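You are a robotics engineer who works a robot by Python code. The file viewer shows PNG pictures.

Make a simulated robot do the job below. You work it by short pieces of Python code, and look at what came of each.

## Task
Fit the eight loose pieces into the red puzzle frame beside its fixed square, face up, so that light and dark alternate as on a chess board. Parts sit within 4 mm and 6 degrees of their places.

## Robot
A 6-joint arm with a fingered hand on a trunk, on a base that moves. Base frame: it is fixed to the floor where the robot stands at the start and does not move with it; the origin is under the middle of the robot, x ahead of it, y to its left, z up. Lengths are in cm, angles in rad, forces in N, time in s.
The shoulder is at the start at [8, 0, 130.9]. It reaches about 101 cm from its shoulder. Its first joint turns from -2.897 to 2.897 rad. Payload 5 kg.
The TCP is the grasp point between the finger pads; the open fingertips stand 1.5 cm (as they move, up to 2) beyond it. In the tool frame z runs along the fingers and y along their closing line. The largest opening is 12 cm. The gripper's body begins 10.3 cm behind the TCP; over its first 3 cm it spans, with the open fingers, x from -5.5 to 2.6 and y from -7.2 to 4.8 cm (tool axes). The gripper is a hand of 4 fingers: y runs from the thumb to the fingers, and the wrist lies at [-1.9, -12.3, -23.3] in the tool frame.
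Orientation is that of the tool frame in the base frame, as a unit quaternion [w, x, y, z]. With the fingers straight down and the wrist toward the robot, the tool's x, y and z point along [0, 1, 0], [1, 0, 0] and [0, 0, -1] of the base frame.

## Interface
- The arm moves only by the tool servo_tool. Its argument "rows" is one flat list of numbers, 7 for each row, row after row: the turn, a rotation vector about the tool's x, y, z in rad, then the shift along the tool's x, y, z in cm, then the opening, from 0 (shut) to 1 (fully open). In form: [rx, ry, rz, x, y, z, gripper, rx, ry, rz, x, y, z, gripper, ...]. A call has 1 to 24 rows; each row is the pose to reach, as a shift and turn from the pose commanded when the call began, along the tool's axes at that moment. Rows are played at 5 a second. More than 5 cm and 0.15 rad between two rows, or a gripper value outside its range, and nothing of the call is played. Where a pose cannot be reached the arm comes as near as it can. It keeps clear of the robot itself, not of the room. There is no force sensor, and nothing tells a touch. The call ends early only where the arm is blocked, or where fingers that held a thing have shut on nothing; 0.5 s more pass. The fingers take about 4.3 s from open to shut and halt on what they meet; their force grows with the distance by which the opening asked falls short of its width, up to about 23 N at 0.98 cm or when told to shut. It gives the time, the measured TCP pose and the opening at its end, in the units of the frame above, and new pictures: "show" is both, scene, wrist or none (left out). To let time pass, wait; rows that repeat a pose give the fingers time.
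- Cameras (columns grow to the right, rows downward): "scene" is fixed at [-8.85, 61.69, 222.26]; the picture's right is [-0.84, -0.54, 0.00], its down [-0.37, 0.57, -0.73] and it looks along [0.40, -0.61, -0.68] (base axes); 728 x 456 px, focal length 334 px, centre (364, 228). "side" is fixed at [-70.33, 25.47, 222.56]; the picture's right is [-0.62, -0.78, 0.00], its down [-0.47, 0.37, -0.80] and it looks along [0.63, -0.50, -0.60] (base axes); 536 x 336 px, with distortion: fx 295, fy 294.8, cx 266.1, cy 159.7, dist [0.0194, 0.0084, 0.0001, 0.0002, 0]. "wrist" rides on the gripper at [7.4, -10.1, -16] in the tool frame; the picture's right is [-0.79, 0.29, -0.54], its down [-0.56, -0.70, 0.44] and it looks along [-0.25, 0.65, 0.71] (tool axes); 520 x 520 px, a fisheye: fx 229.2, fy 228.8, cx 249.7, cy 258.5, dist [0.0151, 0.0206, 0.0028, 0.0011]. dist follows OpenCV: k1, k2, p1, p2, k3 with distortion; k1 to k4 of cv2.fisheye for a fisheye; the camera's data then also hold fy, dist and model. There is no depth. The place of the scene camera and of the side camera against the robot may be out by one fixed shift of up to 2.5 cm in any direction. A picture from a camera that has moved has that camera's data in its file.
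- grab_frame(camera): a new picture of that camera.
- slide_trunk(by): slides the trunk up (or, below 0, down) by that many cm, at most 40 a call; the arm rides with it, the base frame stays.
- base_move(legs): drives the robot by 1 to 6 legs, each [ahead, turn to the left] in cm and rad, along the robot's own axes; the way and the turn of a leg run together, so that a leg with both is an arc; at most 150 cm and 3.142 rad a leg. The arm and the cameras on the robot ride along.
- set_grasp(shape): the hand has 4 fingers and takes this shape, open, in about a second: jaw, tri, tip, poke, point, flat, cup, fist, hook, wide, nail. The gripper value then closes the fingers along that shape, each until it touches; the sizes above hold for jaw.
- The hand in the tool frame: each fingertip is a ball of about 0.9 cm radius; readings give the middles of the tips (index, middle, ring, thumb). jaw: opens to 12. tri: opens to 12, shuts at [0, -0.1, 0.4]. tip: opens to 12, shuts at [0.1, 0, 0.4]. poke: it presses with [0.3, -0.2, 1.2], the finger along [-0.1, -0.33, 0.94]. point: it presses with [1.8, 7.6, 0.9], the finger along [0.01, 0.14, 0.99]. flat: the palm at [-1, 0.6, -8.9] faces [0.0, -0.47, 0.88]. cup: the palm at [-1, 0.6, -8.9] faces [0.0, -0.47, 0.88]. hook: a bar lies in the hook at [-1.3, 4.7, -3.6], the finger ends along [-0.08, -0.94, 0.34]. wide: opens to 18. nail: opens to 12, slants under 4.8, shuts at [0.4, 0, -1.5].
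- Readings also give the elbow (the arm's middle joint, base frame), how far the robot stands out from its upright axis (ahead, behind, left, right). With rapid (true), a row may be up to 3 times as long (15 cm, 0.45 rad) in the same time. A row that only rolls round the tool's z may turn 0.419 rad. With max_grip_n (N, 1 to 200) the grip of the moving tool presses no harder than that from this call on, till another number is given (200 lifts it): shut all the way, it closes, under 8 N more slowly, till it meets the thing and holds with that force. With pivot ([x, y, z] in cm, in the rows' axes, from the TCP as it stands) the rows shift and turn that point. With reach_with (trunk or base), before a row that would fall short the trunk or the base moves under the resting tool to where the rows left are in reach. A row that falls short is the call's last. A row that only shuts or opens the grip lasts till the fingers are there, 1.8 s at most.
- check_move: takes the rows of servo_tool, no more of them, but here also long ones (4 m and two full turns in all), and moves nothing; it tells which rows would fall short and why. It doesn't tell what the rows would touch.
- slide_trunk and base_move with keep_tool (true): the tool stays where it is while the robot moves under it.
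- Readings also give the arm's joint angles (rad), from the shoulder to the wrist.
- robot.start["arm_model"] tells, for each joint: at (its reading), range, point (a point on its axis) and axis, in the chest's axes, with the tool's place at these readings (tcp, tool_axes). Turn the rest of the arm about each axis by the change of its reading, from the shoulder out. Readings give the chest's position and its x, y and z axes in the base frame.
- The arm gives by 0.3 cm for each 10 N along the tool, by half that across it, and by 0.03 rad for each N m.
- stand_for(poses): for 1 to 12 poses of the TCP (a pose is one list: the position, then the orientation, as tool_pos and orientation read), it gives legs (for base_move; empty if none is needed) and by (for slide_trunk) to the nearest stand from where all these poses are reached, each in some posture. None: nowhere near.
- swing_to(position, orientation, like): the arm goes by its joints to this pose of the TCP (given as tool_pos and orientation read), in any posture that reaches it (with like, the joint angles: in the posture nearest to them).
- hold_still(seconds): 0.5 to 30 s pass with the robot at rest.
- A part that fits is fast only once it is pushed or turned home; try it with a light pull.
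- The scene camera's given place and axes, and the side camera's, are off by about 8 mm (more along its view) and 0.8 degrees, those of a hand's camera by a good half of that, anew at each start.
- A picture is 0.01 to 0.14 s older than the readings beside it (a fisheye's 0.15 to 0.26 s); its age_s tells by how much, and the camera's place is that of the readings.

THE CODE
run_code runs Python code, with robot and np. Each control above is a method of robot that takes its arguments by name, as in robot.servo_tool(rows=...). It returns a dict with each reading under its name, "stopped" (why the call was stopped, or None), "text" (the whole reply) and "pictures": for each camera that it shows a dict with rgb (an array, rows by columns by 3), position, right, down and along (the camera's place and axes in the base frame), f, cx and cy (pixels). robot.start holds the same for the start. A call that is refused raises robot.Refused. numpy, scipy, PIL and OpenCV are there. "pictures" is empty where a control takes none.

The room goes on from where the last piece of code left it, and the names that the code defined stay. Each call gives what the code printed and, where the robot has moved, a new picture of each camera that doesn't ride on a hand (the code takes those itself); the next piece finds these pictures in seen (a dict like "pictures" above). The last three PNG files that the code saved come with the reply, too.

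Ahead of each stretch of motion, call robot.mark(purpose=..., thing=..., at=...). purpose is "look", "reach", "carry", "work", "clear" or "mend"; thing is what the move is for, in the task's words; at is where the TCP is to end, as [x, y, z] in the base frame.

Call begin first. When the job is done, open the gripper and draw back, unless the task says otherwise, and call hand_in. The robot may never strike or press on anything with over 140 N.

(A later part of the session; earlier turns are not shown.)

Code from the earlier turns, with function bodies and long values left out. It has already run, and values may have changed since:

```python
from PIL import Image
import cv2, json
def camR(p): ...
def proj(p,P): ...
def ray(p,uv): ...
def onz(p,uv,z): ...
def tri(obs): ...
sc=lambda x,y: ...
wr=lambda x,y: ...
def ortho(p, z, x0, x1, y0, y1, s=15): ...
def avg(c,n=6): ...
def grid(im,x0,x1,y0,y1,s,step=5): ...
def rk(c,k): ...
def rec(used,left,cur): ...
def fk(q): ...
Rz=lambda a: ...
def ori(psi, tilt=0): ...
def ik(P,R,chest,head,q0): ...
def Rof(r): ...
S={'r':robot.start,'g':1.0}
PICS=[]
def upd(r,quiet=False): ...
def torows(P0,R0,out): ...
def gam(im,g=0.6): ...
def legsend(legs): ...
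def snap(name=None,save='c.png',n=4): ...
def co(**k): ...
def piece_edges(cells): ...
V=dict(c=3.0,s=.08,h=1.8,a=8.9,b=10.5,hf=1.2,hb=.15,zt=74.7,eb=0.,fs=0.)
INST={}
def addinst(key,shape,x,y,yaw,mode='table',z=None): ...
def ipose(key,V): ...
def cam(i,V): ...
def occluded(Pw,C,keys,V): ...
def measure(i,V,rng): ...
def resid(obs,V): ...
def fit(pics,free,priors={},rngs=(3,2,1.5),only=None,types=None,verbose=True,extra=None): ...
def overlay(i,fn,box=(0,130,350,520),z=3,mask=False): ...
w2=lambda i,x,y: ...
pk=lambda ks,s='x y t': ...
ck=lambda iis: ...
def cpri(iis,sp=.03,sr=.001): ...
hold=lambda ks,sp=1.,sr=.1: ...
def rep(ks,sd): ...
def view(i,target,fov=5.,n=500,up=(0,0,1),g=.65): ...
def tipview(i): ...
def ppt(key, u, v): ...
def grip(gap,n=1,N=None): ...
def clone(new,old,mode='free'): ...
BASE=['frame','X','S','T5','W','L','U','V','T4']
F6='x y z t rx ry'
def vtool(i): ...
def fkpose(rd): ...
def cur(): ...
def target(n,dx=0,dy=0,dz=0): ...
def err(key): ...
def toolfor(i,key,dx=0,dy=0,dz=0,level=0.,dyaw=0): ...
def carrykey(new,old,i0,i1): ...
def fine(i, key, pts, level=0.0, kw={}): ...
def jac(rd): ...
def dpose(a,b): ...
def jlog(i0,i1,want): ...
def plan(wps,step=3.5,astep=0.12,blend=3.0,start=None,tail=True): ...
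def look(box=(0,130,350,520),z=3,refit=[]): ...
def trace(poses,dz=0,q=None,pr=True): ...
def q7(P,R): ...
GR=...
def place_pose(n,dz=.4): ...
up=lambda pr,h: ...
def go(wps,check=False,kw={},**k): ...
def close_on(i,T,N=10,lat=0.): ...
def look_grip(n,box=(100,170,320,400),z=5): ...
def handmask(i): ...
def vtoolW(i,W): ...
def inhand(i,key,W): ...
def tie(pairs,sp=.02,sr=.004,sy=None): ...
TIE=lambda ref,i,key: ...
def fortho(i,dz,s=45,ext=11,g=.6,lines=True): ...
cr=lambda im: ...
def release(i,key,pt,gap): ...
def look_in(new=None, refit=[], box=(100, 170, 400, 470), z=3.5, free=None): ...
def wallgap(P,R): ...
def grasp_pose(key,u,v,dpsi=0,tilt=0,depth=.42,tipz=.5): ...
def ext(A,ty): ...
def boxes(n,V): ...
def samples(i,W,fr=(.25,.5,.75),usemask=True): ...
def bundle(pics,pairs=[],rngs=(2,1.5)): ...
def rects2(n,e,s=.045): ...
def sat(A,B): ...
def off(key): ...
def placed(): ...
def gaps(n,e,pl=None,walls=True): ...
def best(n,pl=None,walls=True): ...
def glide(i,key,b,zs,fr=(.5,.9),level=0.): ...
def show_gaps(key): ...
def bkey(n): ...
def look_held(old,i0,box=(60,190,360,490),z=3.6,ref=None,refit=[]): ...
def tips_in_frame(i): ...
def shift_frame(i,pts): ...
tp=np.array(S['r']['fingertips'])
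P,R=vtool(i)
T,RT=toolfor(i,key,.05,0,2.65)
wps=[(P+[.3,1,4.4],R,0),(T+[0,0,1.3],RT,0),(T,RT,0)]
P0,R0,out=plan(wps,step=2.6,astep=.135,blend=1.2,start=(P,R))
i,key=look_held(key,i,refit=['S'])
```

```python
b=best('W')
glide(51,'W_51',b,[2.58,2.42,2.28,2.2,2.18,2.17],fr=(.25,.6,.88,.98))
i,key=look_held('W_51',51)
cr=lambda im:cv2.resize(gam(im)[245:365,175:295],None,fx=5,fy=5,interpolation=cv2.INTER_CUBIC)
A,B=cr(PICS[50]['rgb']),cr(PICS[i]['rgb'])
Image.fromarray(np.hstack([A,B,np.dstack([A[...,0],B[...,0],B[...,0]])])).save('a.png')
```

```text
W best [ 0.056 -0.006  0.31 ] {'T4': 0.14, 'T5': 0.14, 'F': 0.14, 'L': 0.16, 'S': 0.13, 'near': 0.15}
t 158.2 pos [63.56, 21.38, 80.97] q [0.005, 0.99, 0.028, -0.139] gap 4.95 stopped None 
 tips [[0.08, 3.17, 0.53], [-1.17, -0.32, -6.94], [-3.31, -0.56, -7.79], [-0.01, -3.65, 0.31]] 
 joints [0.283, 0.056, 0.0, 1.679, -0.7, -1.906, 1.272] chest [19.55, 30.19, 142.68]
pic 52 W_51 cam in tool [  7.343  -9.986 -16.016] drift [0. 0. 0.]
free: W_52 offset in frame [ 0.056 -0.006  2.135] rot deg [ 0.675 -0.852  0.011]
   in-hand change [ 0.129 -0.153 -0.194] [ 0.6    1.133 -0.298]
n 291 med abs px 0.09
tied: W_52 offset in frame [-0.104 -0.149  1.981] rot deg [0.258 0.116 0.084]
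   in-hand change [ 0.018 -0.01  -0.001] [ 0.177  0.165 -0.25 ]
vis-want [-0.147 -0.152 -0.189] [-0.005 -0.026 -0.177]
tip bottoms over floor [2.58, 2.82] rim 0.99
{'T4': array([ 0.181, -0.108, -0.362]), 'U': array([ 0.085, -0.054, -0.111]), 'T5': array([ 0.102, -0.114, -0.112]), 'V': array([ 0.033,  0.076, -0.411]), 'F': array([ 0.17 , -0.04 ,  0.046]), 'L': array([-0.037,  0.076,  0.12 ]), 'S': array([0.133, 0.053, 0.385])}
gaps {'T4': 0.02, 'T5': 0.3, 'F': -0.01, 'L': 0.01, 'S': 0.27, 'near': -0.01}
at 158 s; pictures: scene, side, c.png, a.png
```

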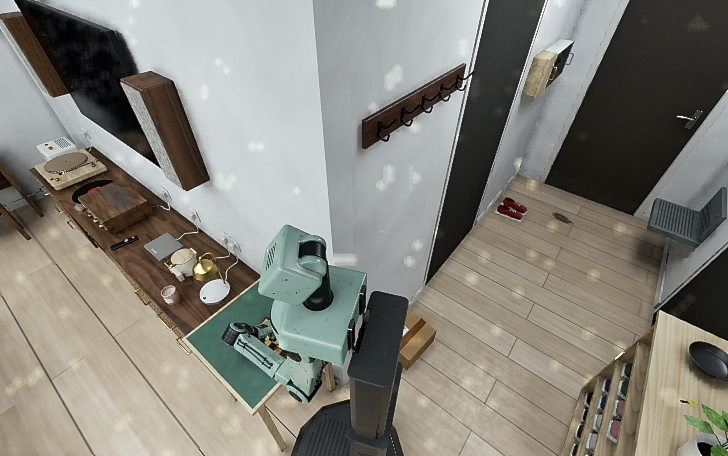

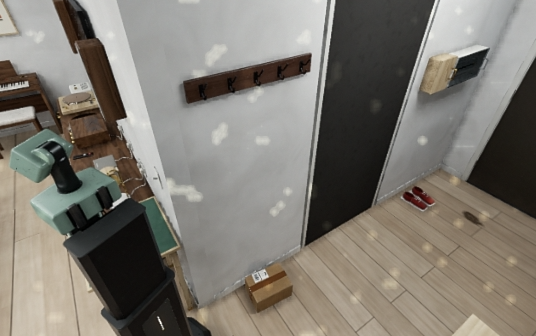

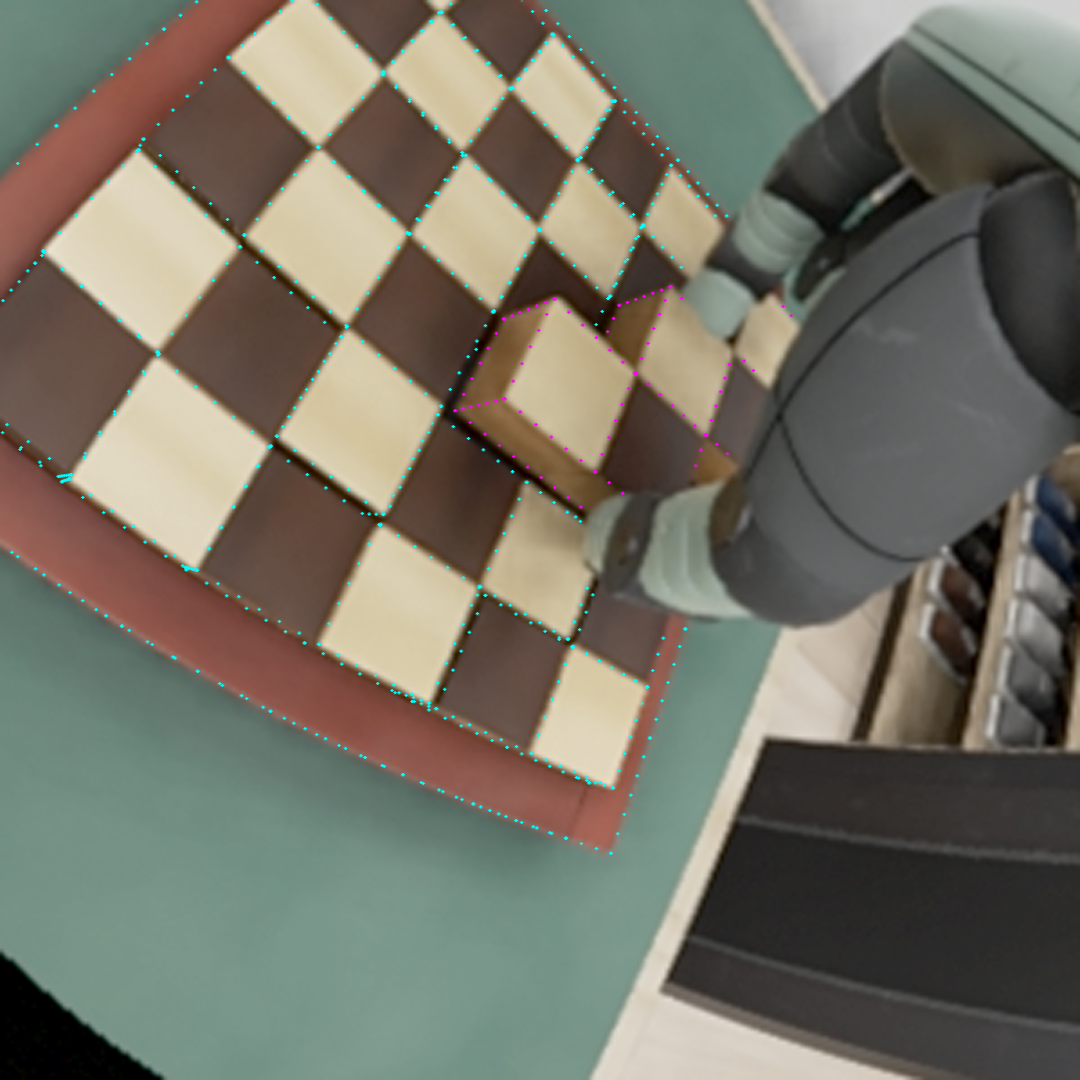

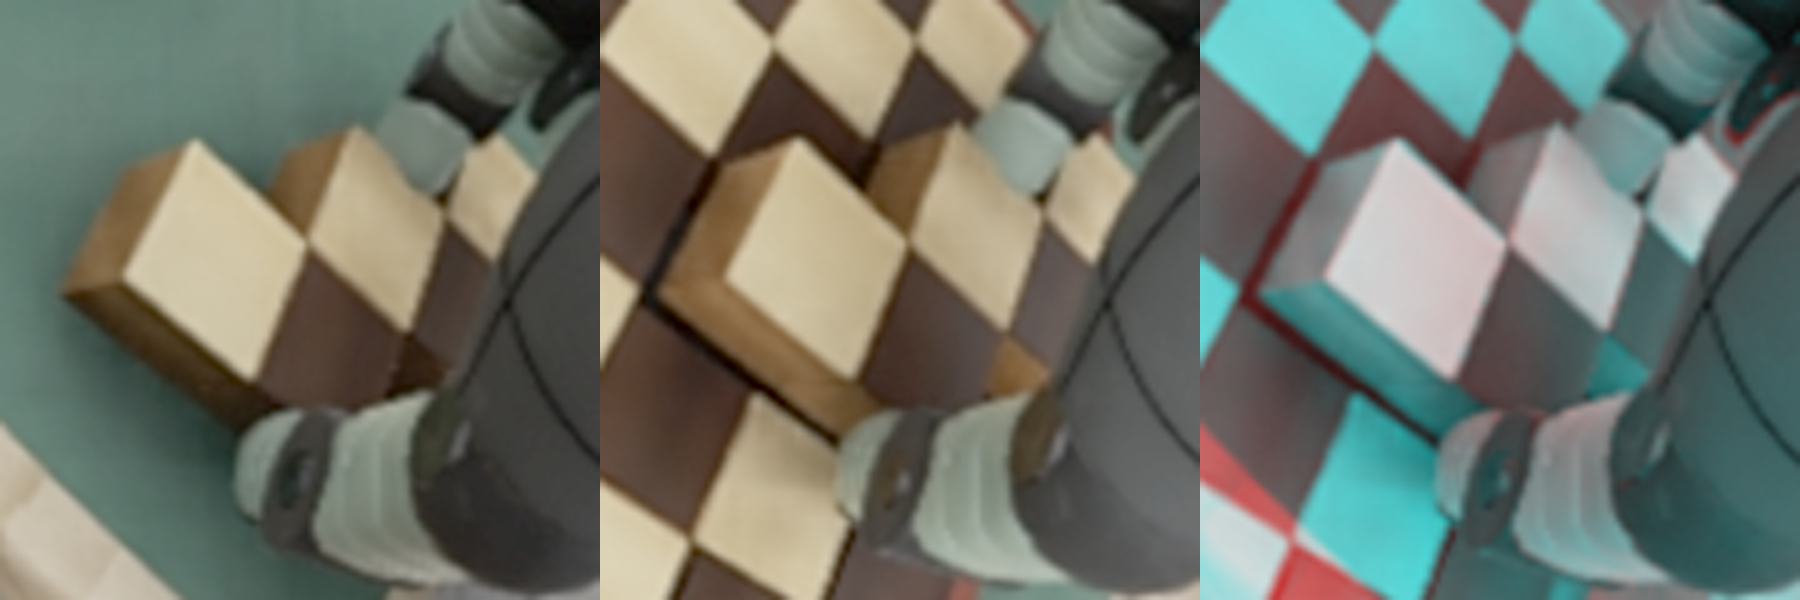

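```python
print(fkpose(PICS[52]['read'])[0]-fkpose(PICS[51]['read'])[0],vtool(52)[0]-vtool(51)[0])
ks=[k for k in BASE if INST[k][1]=='in' and k!='X']
for j in (48,49,50): PICS[j]['keys']=[bkey('S') if INST[k][0]=='S' else k for k in PICS[j]['keys']]
INST['W_50']=('W','table'); pics=[48,49,50,51,52]
obs,sd=fit(pics,ck(pics)+pk(ks+['W','W_50'])+pk(['W_51','W_52'],F6),cpri(pics,.15,.003),rngs=(2,1.5),extra=tie([((50,'W_50'),(51,'W_51')),((50,'W_50'),(52,'W_52'))],.015,.003))
print(placed()); err('W_51'); err('W_52'); rep(pk(['W_52'],F6),sd); show_gaps('W_52'); b=best('W')
```

```text
[-0.306 -0.672 -0.578] [-0.393 -0.639 -0.723]
n 1650 med abs px 0.094
{'T4': array([ 0.179, -0.03 , -0.265]), 'U': array([ 0.088, -0.048, -0.066]), 'T5': array([ 0.086, -0.119,  0.024]), 'V': array([ 0.038,  0.079, -0.377]), 'F': array([ 0.164, -0.046,  0.039]), 'L': array([-0.027,  0.07 , -0.015]), 'S': array([0.138, 0.054, 0.554])}
W_51 offset in frame [0.316 0.453 2.698] rot deg [0.064 0.157 0.059]
W_52 offset in frame [-0.113 -0.161  1.976] rot deg [0.071 0.114 0.058]
W_52.x=63.832(0.020)  W_52.y=20.126(0.023)  W_52.z=78.902(0.025)  W_52.t=-86.526(0.202)  W_52.rx=0.064(0.169)  W_52.ry=0.118(0.171)
gaps {'T4': -0.06, 'T5': 0.29, 'F': -0.02, 'L': 0.0, 'S': 0.27, 'near': -0.01}
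W best [ 0.038 -0.    -0.064] {'T4': 0.11, 'T5': 0.13, 'F': 0.13, 'L': 0.16, 'S': 0.1, 'near': 0.13}
at 158 s; pictures: none, as the robot has not moved
```

```python
glide(52,'W_52',(.05,.01,0),[1.99,1.98,1.96,1.85,1.68,1.53,1.46,1.44,1.43],fr=(.55,.95))
i,key=look_held('W_52',52)
```

```text
t 160.0 pos [63.69, 21.61, 80.63] q [0.005, 0.99, 0.028, -0.139] gap 5.0 stopped None 
 tips [[0.02, 3.23, 0.51], [-1.17, -0.32, -6.94], [-3.27, -0.47, -7.81], [0.14, -3.68, 0.33]] 
 joints [0.278, 0.059, 0.0, 1.66, -0.696, -1.897, 1.285] chest [19.54, 30.19, 142.68]
pic 53 W_52 cam in tool [  7.446 -10.119 -15.967] drift [0. 0. 0.]
free: W_53 offset in frame [0.297 0.21  1.765] rot deg [-0.179 -0.307 -0.678]
   in-hand change [ 0.104 -0.198 -0.283] [0.041 0.491 0.802]
n 284 med abs px 0.077
tied: W_53 offset in frame [0.097 0.033 1.549] rot deg [-0.419  0.446 -0.778]
   in-hand change [-0.028 -0.02  -0.02 ] [-0.165 -0.259  0.965]
vis-want [0.066 0.008 0.09 ] [-0.014  0.017  0.116]
tip bottoms over floor [2.16, 2.3] rim 0.99
{'T4': array([ 0.179, -0.03 , -0.265]), 'U': array([ 0.088, -0.048, -0.066]), 'T5': array([ 0.086, -0.119,  0.024]), 'V': array([ 0.038,  0.079, -0.377]), 'F': array([ 0.164, -0.046,  0.039]), 'L': array([-0.027,  0.07 , -0.015]), 'S': array([0.138, 0.054, 0.554])}
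gaps {'T4': 0.14, 'T5': 0.02, 'F': 0.11, 'L': 0.07, 'S': 0.05, 'near': 0.14}
at 160 s; pictures: scene, side, c.png
```

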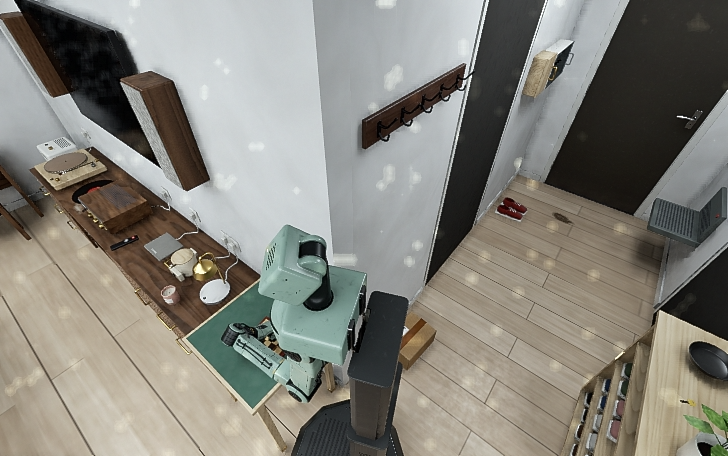

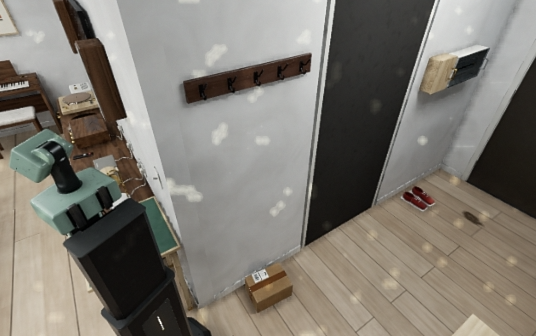

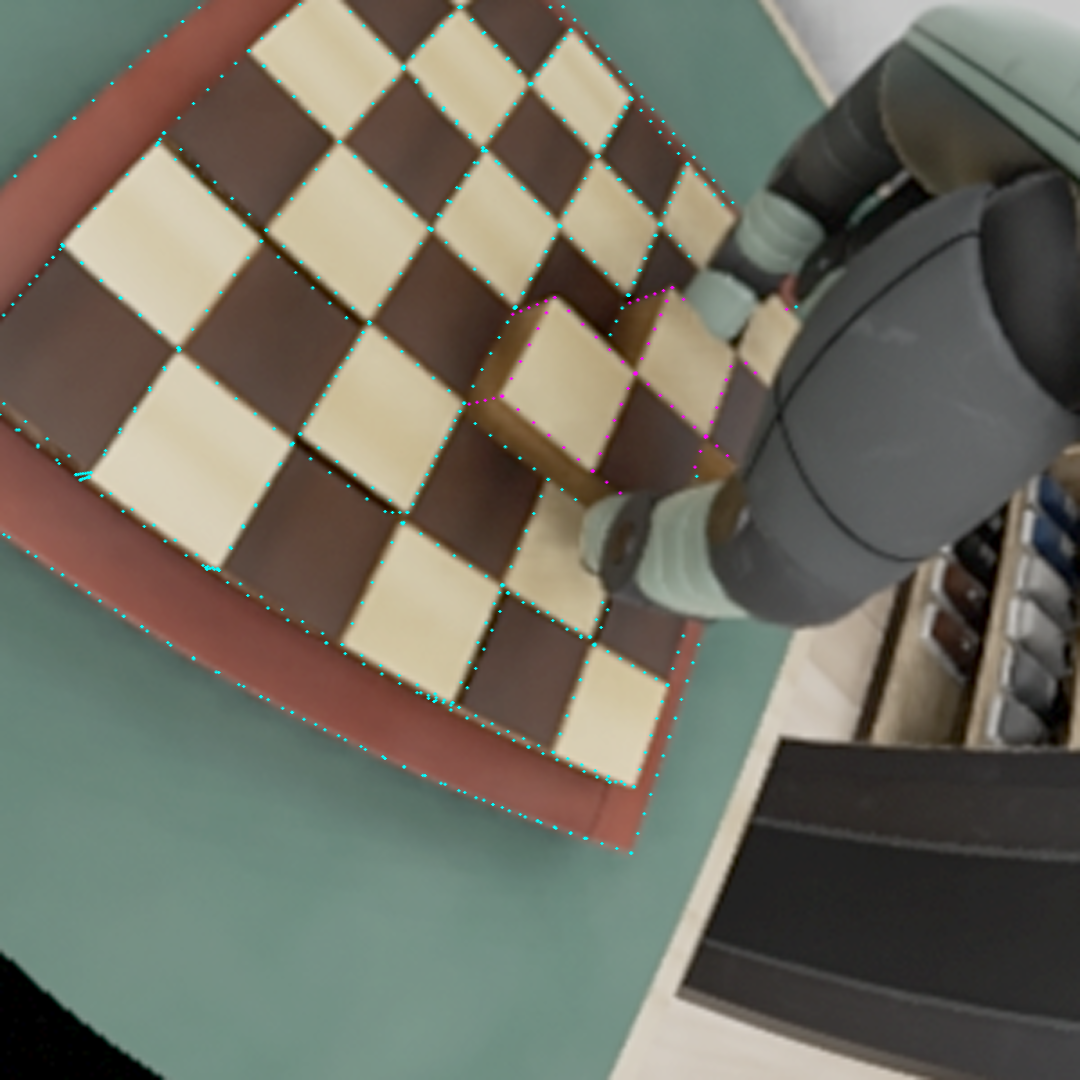

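```python
robot.mark(purpose='clear',thing='W-shaped puzzle piece',at=list(vtool(53)[0]+[0,0,4]))
release(53,'W_53',(.08,.02,1.42,-.6),6.9)
i=look_in('W_53',box=(60,190,360,490),z=3.6); print(tips_in_frame(i))
```

```text
t 161.9 pos [63.76, 21.53, 80.37] q [0.005, 0.99, 0.028, -0.139] gap 6.97 stopped None 
 tips [[0.01, 4.39, 0.51], [-1.13, -0.41, -5.61], [-3.27, -0.75, -6.62], [-0.04, -4.6, 0.29]] 
 joints [0.278, 0.059, 0.0, 1.655, -0.695, -1.894, 1.288] chest [19.55, 30.2, 142.68]
pic 54 in cam in tool [  7.38  -10.052 -16.088] drift [0. 0. 0.]
n 280 med abs px 0.081
Wi54 offset in frame [ 0.027 -0.008  0.   ] rot deg [0.    0.    0.724]
     sd [0.017 0.016 0.296]
free check tmp offset in frame [ 0.006 -0.058 -0.045] rot deg [-0.378 -0.341  0.903]
[array([-4.452, -4.319,  2.843]), array([-4.409,  4.671,  3.071])]
at 162 s; pictures: scene, side, c.png
```

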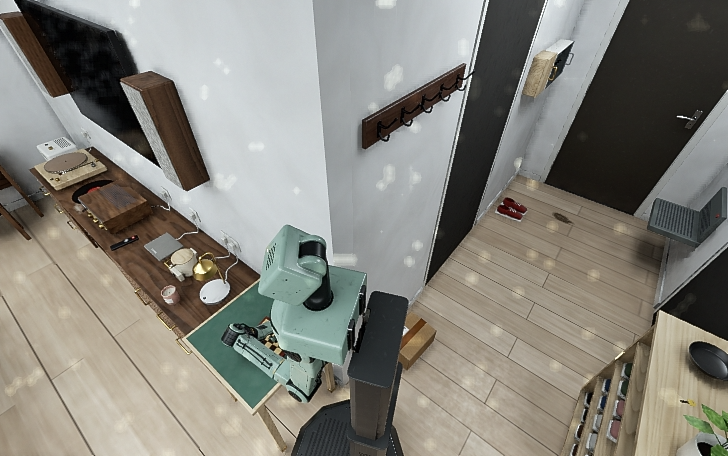

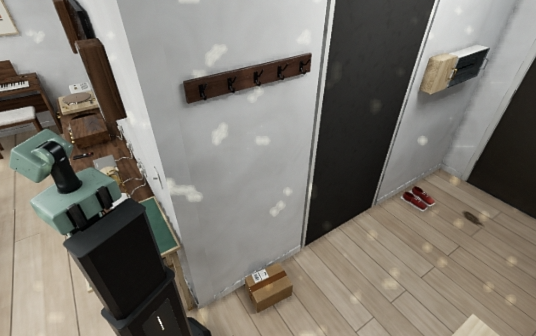

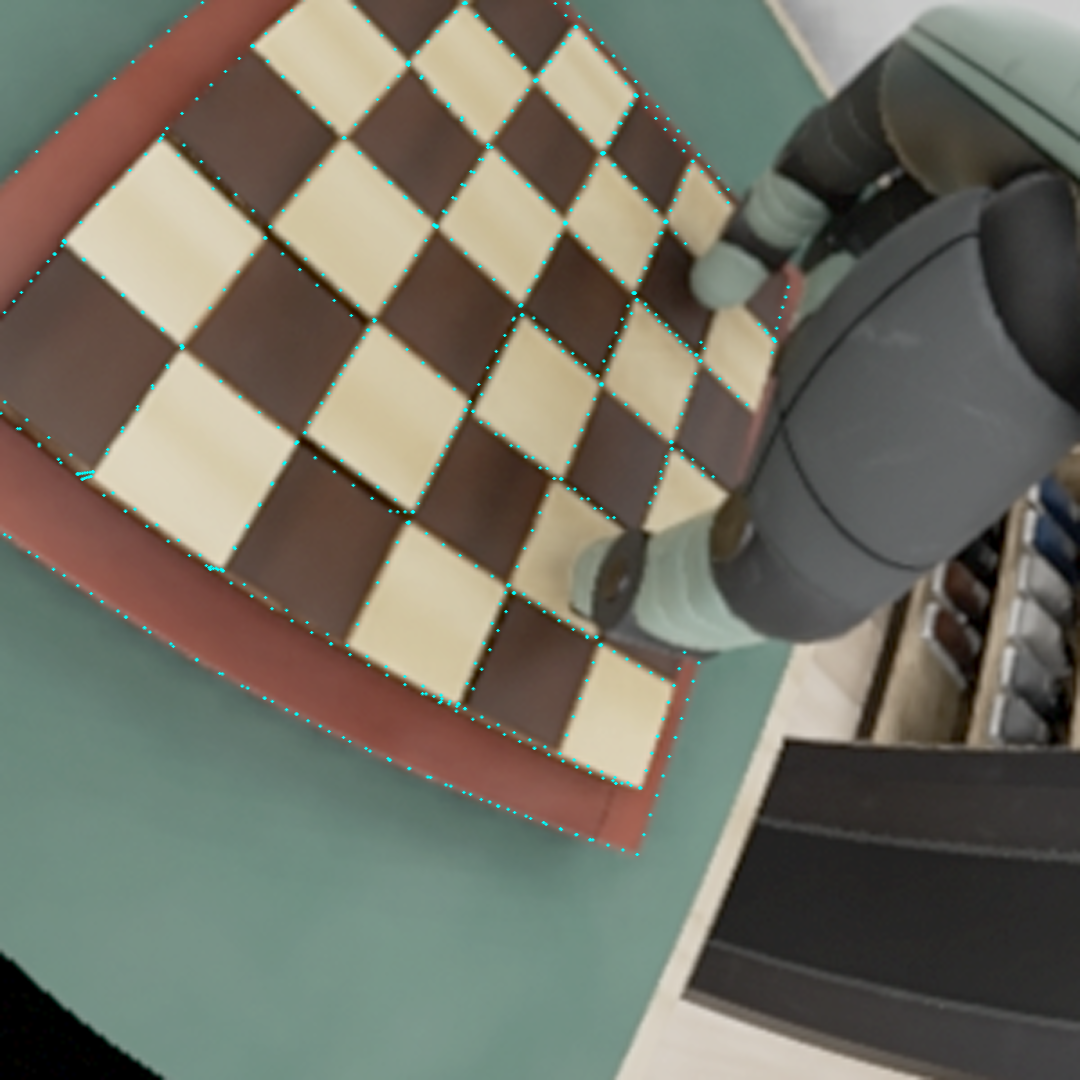

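```python
P,R=vtool(54)
for E,ps in [([58,26,96],-65),([60,28,95],-65),([61,31,94],-65),([62,33,94],-60)]:
    wps=[(P+[0,0,3],ori(-84,13),7.8),(E,ori(ps),12)]
    P0,R0,out=plan(wps,step=3,blend=2,start=(P,R)); t=robot.check_move(rows=torows(P0,R0,out))['text']; print(E,t[:200])
    if 'every row is in reach' in t: break
robot.mark(purpose='clear',thing='puzzle in the red frame',at=[float(v) for v in E])
go(wps,step=3,blend=2,start=(P,R))
i=look_in(None,[k for k in BASE if INST[k][1]=='in' and k!='X'],box=(40,170,340,470),z=3.4)
Image.fromarray(fortho(i,V['h'])).save('a.png')
Image.fromarray(robot.grab_frame(camera='scene')['pictures']['scene']['rgb'][225:425,140:340]).resize((1000,1000),Image.BICUBIC).save('b.png')
```

```text
[58, 26, 96] every row is in reach
fingertips at the last pose, as now bent (base frame): [[59.8, 21.8, 95.6], [56.8, 25.7, 101.6], [54.6, 25.1, 102.6], [56.0, 30.0, 95.7]]
rows 16
t 165.4 pos [57.92, 25.82, 96.09] q [0.001, 0.976, 0.218, 0.001] gap 11.88 stopped None 
 tips [[-0.03, 6.82, 0.26], [-1.13, -0.41, -5.61], [-3.27, -0.75, -6.62], [0.0, -6.98, 0.17]] 
 joints [0.173, -0.23, 0.0, 2.443, -0.656, -1.913, 0.949] chest [19.55, 30.2, 142.68]
pic 55 in cam in tool [  7.388 -10.058 -16.087] drift [0. 0. 0.]
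n 319 med abs px 0.06
T4i55 offset in frame [ 0.19  -0.037  0.   ] rot deg [ 0.     0.    -0.173]
     sd [0.029 0.034 0.713]
Ui55 offset in frame [ 0.097 -0.065  0.   ] rot deg [0.    0.    0.019]
     sd [0.023 0.031 0.335]
T5i55 offset in frame [ 0.095 -0.144  0.   ] rot deg [0.    0.    0.073]
     sd [0.02  0.029 0.315]
Vi55 offset in frame [0.043 0.045 0.   ] rot deg [ 0.     0.    -0.239]
     sd [0.025 0.035 0.468]
Fi55 offset in frame [ 0.178 -0.057  0.   ] rot deg [0.    0.    0.032]
     sd [0.023 0.029 0.419]
Li55 offset in frame [-0.032  0.045  0.   ] rot deg [ 0.     0.    -0.239]
     sd [0.03  0.035 0.485]
Si55 offset in frame [0.144 0.046 0.   ] rot deg [0.    0.    0.304]
     sd [0.024 0.035 0.478]
Wi55 offset in frame [ 0.021 -0.012  0.   ] rot deg [0.    0.    0.762]
     sd [0.024 0.032 0.383]
at 165 s; pictures: scene, side, c.png, a.png, b.png
```

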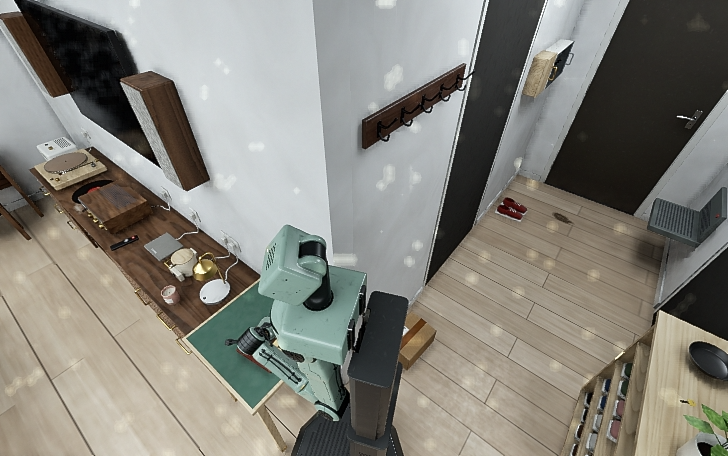

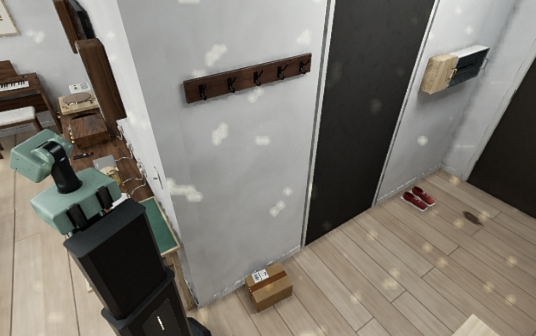

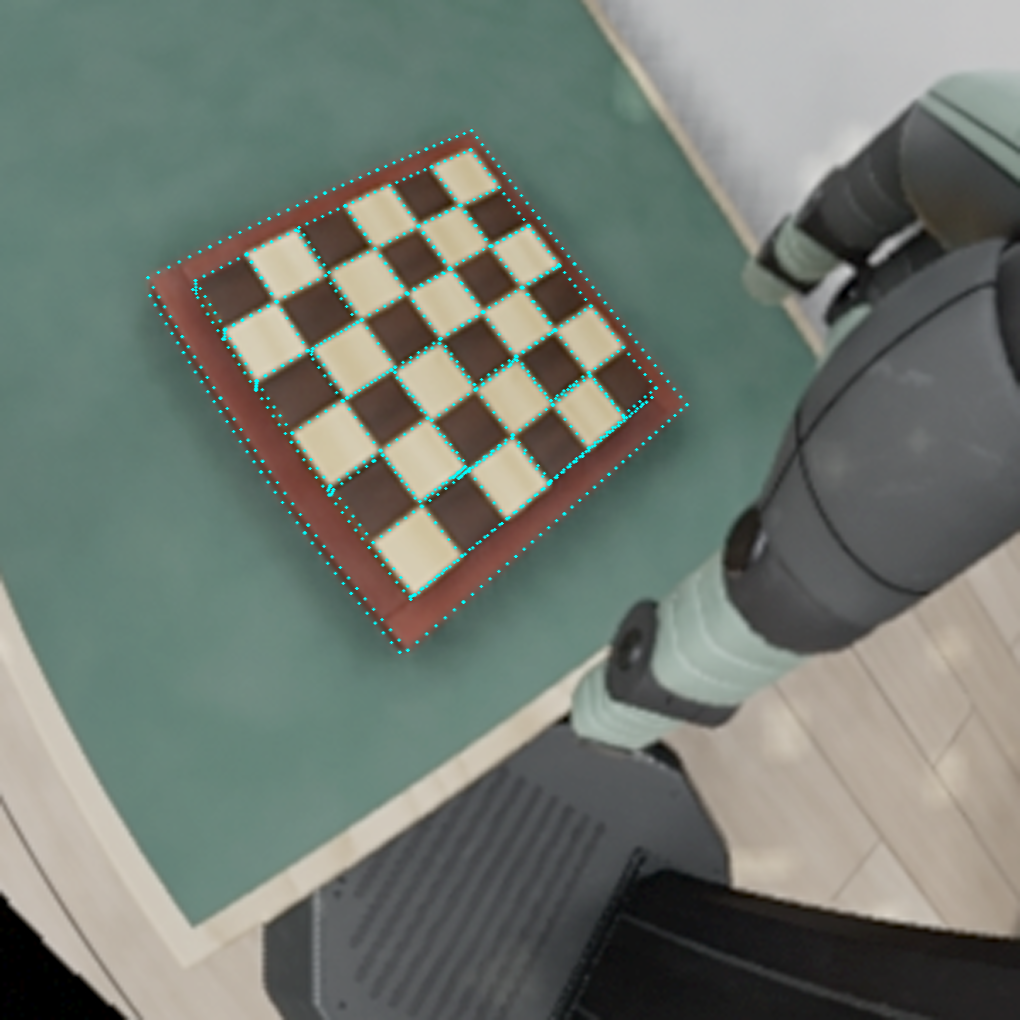

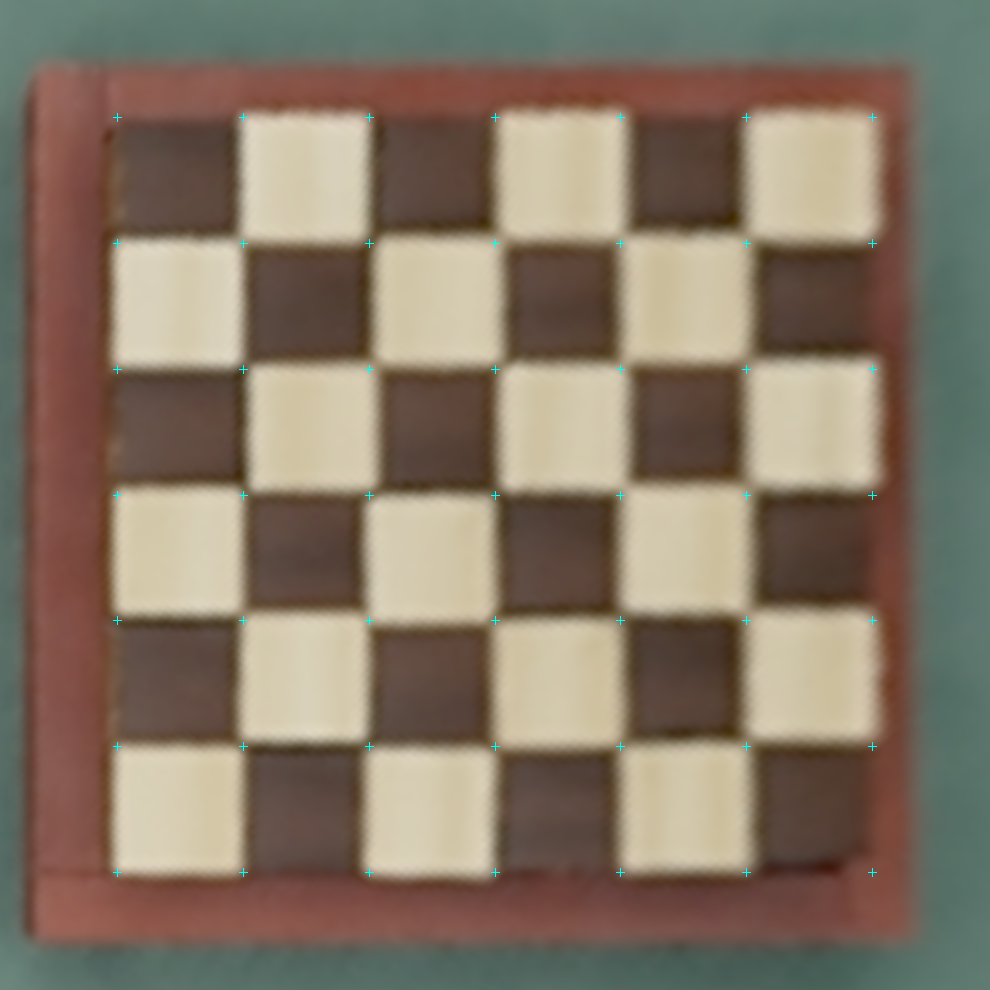

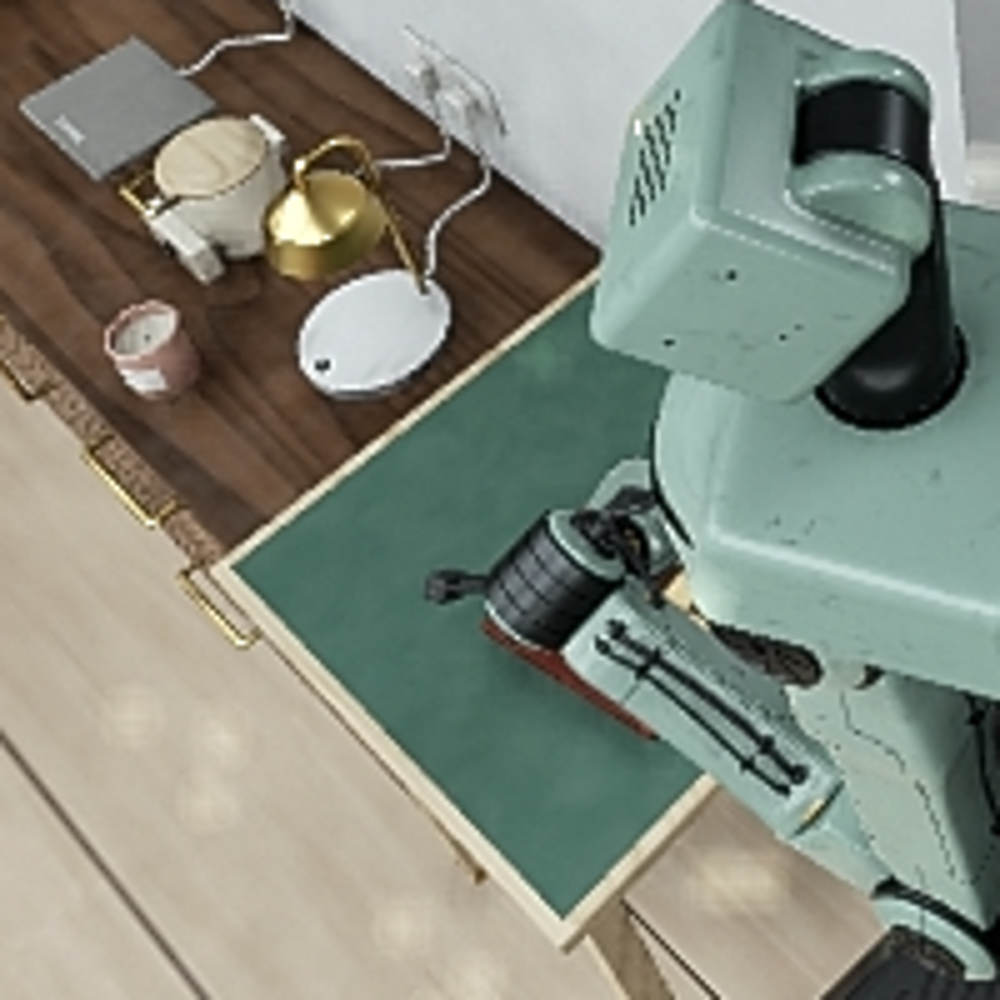

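Request:
hand_in()

```text
Handed in.
```

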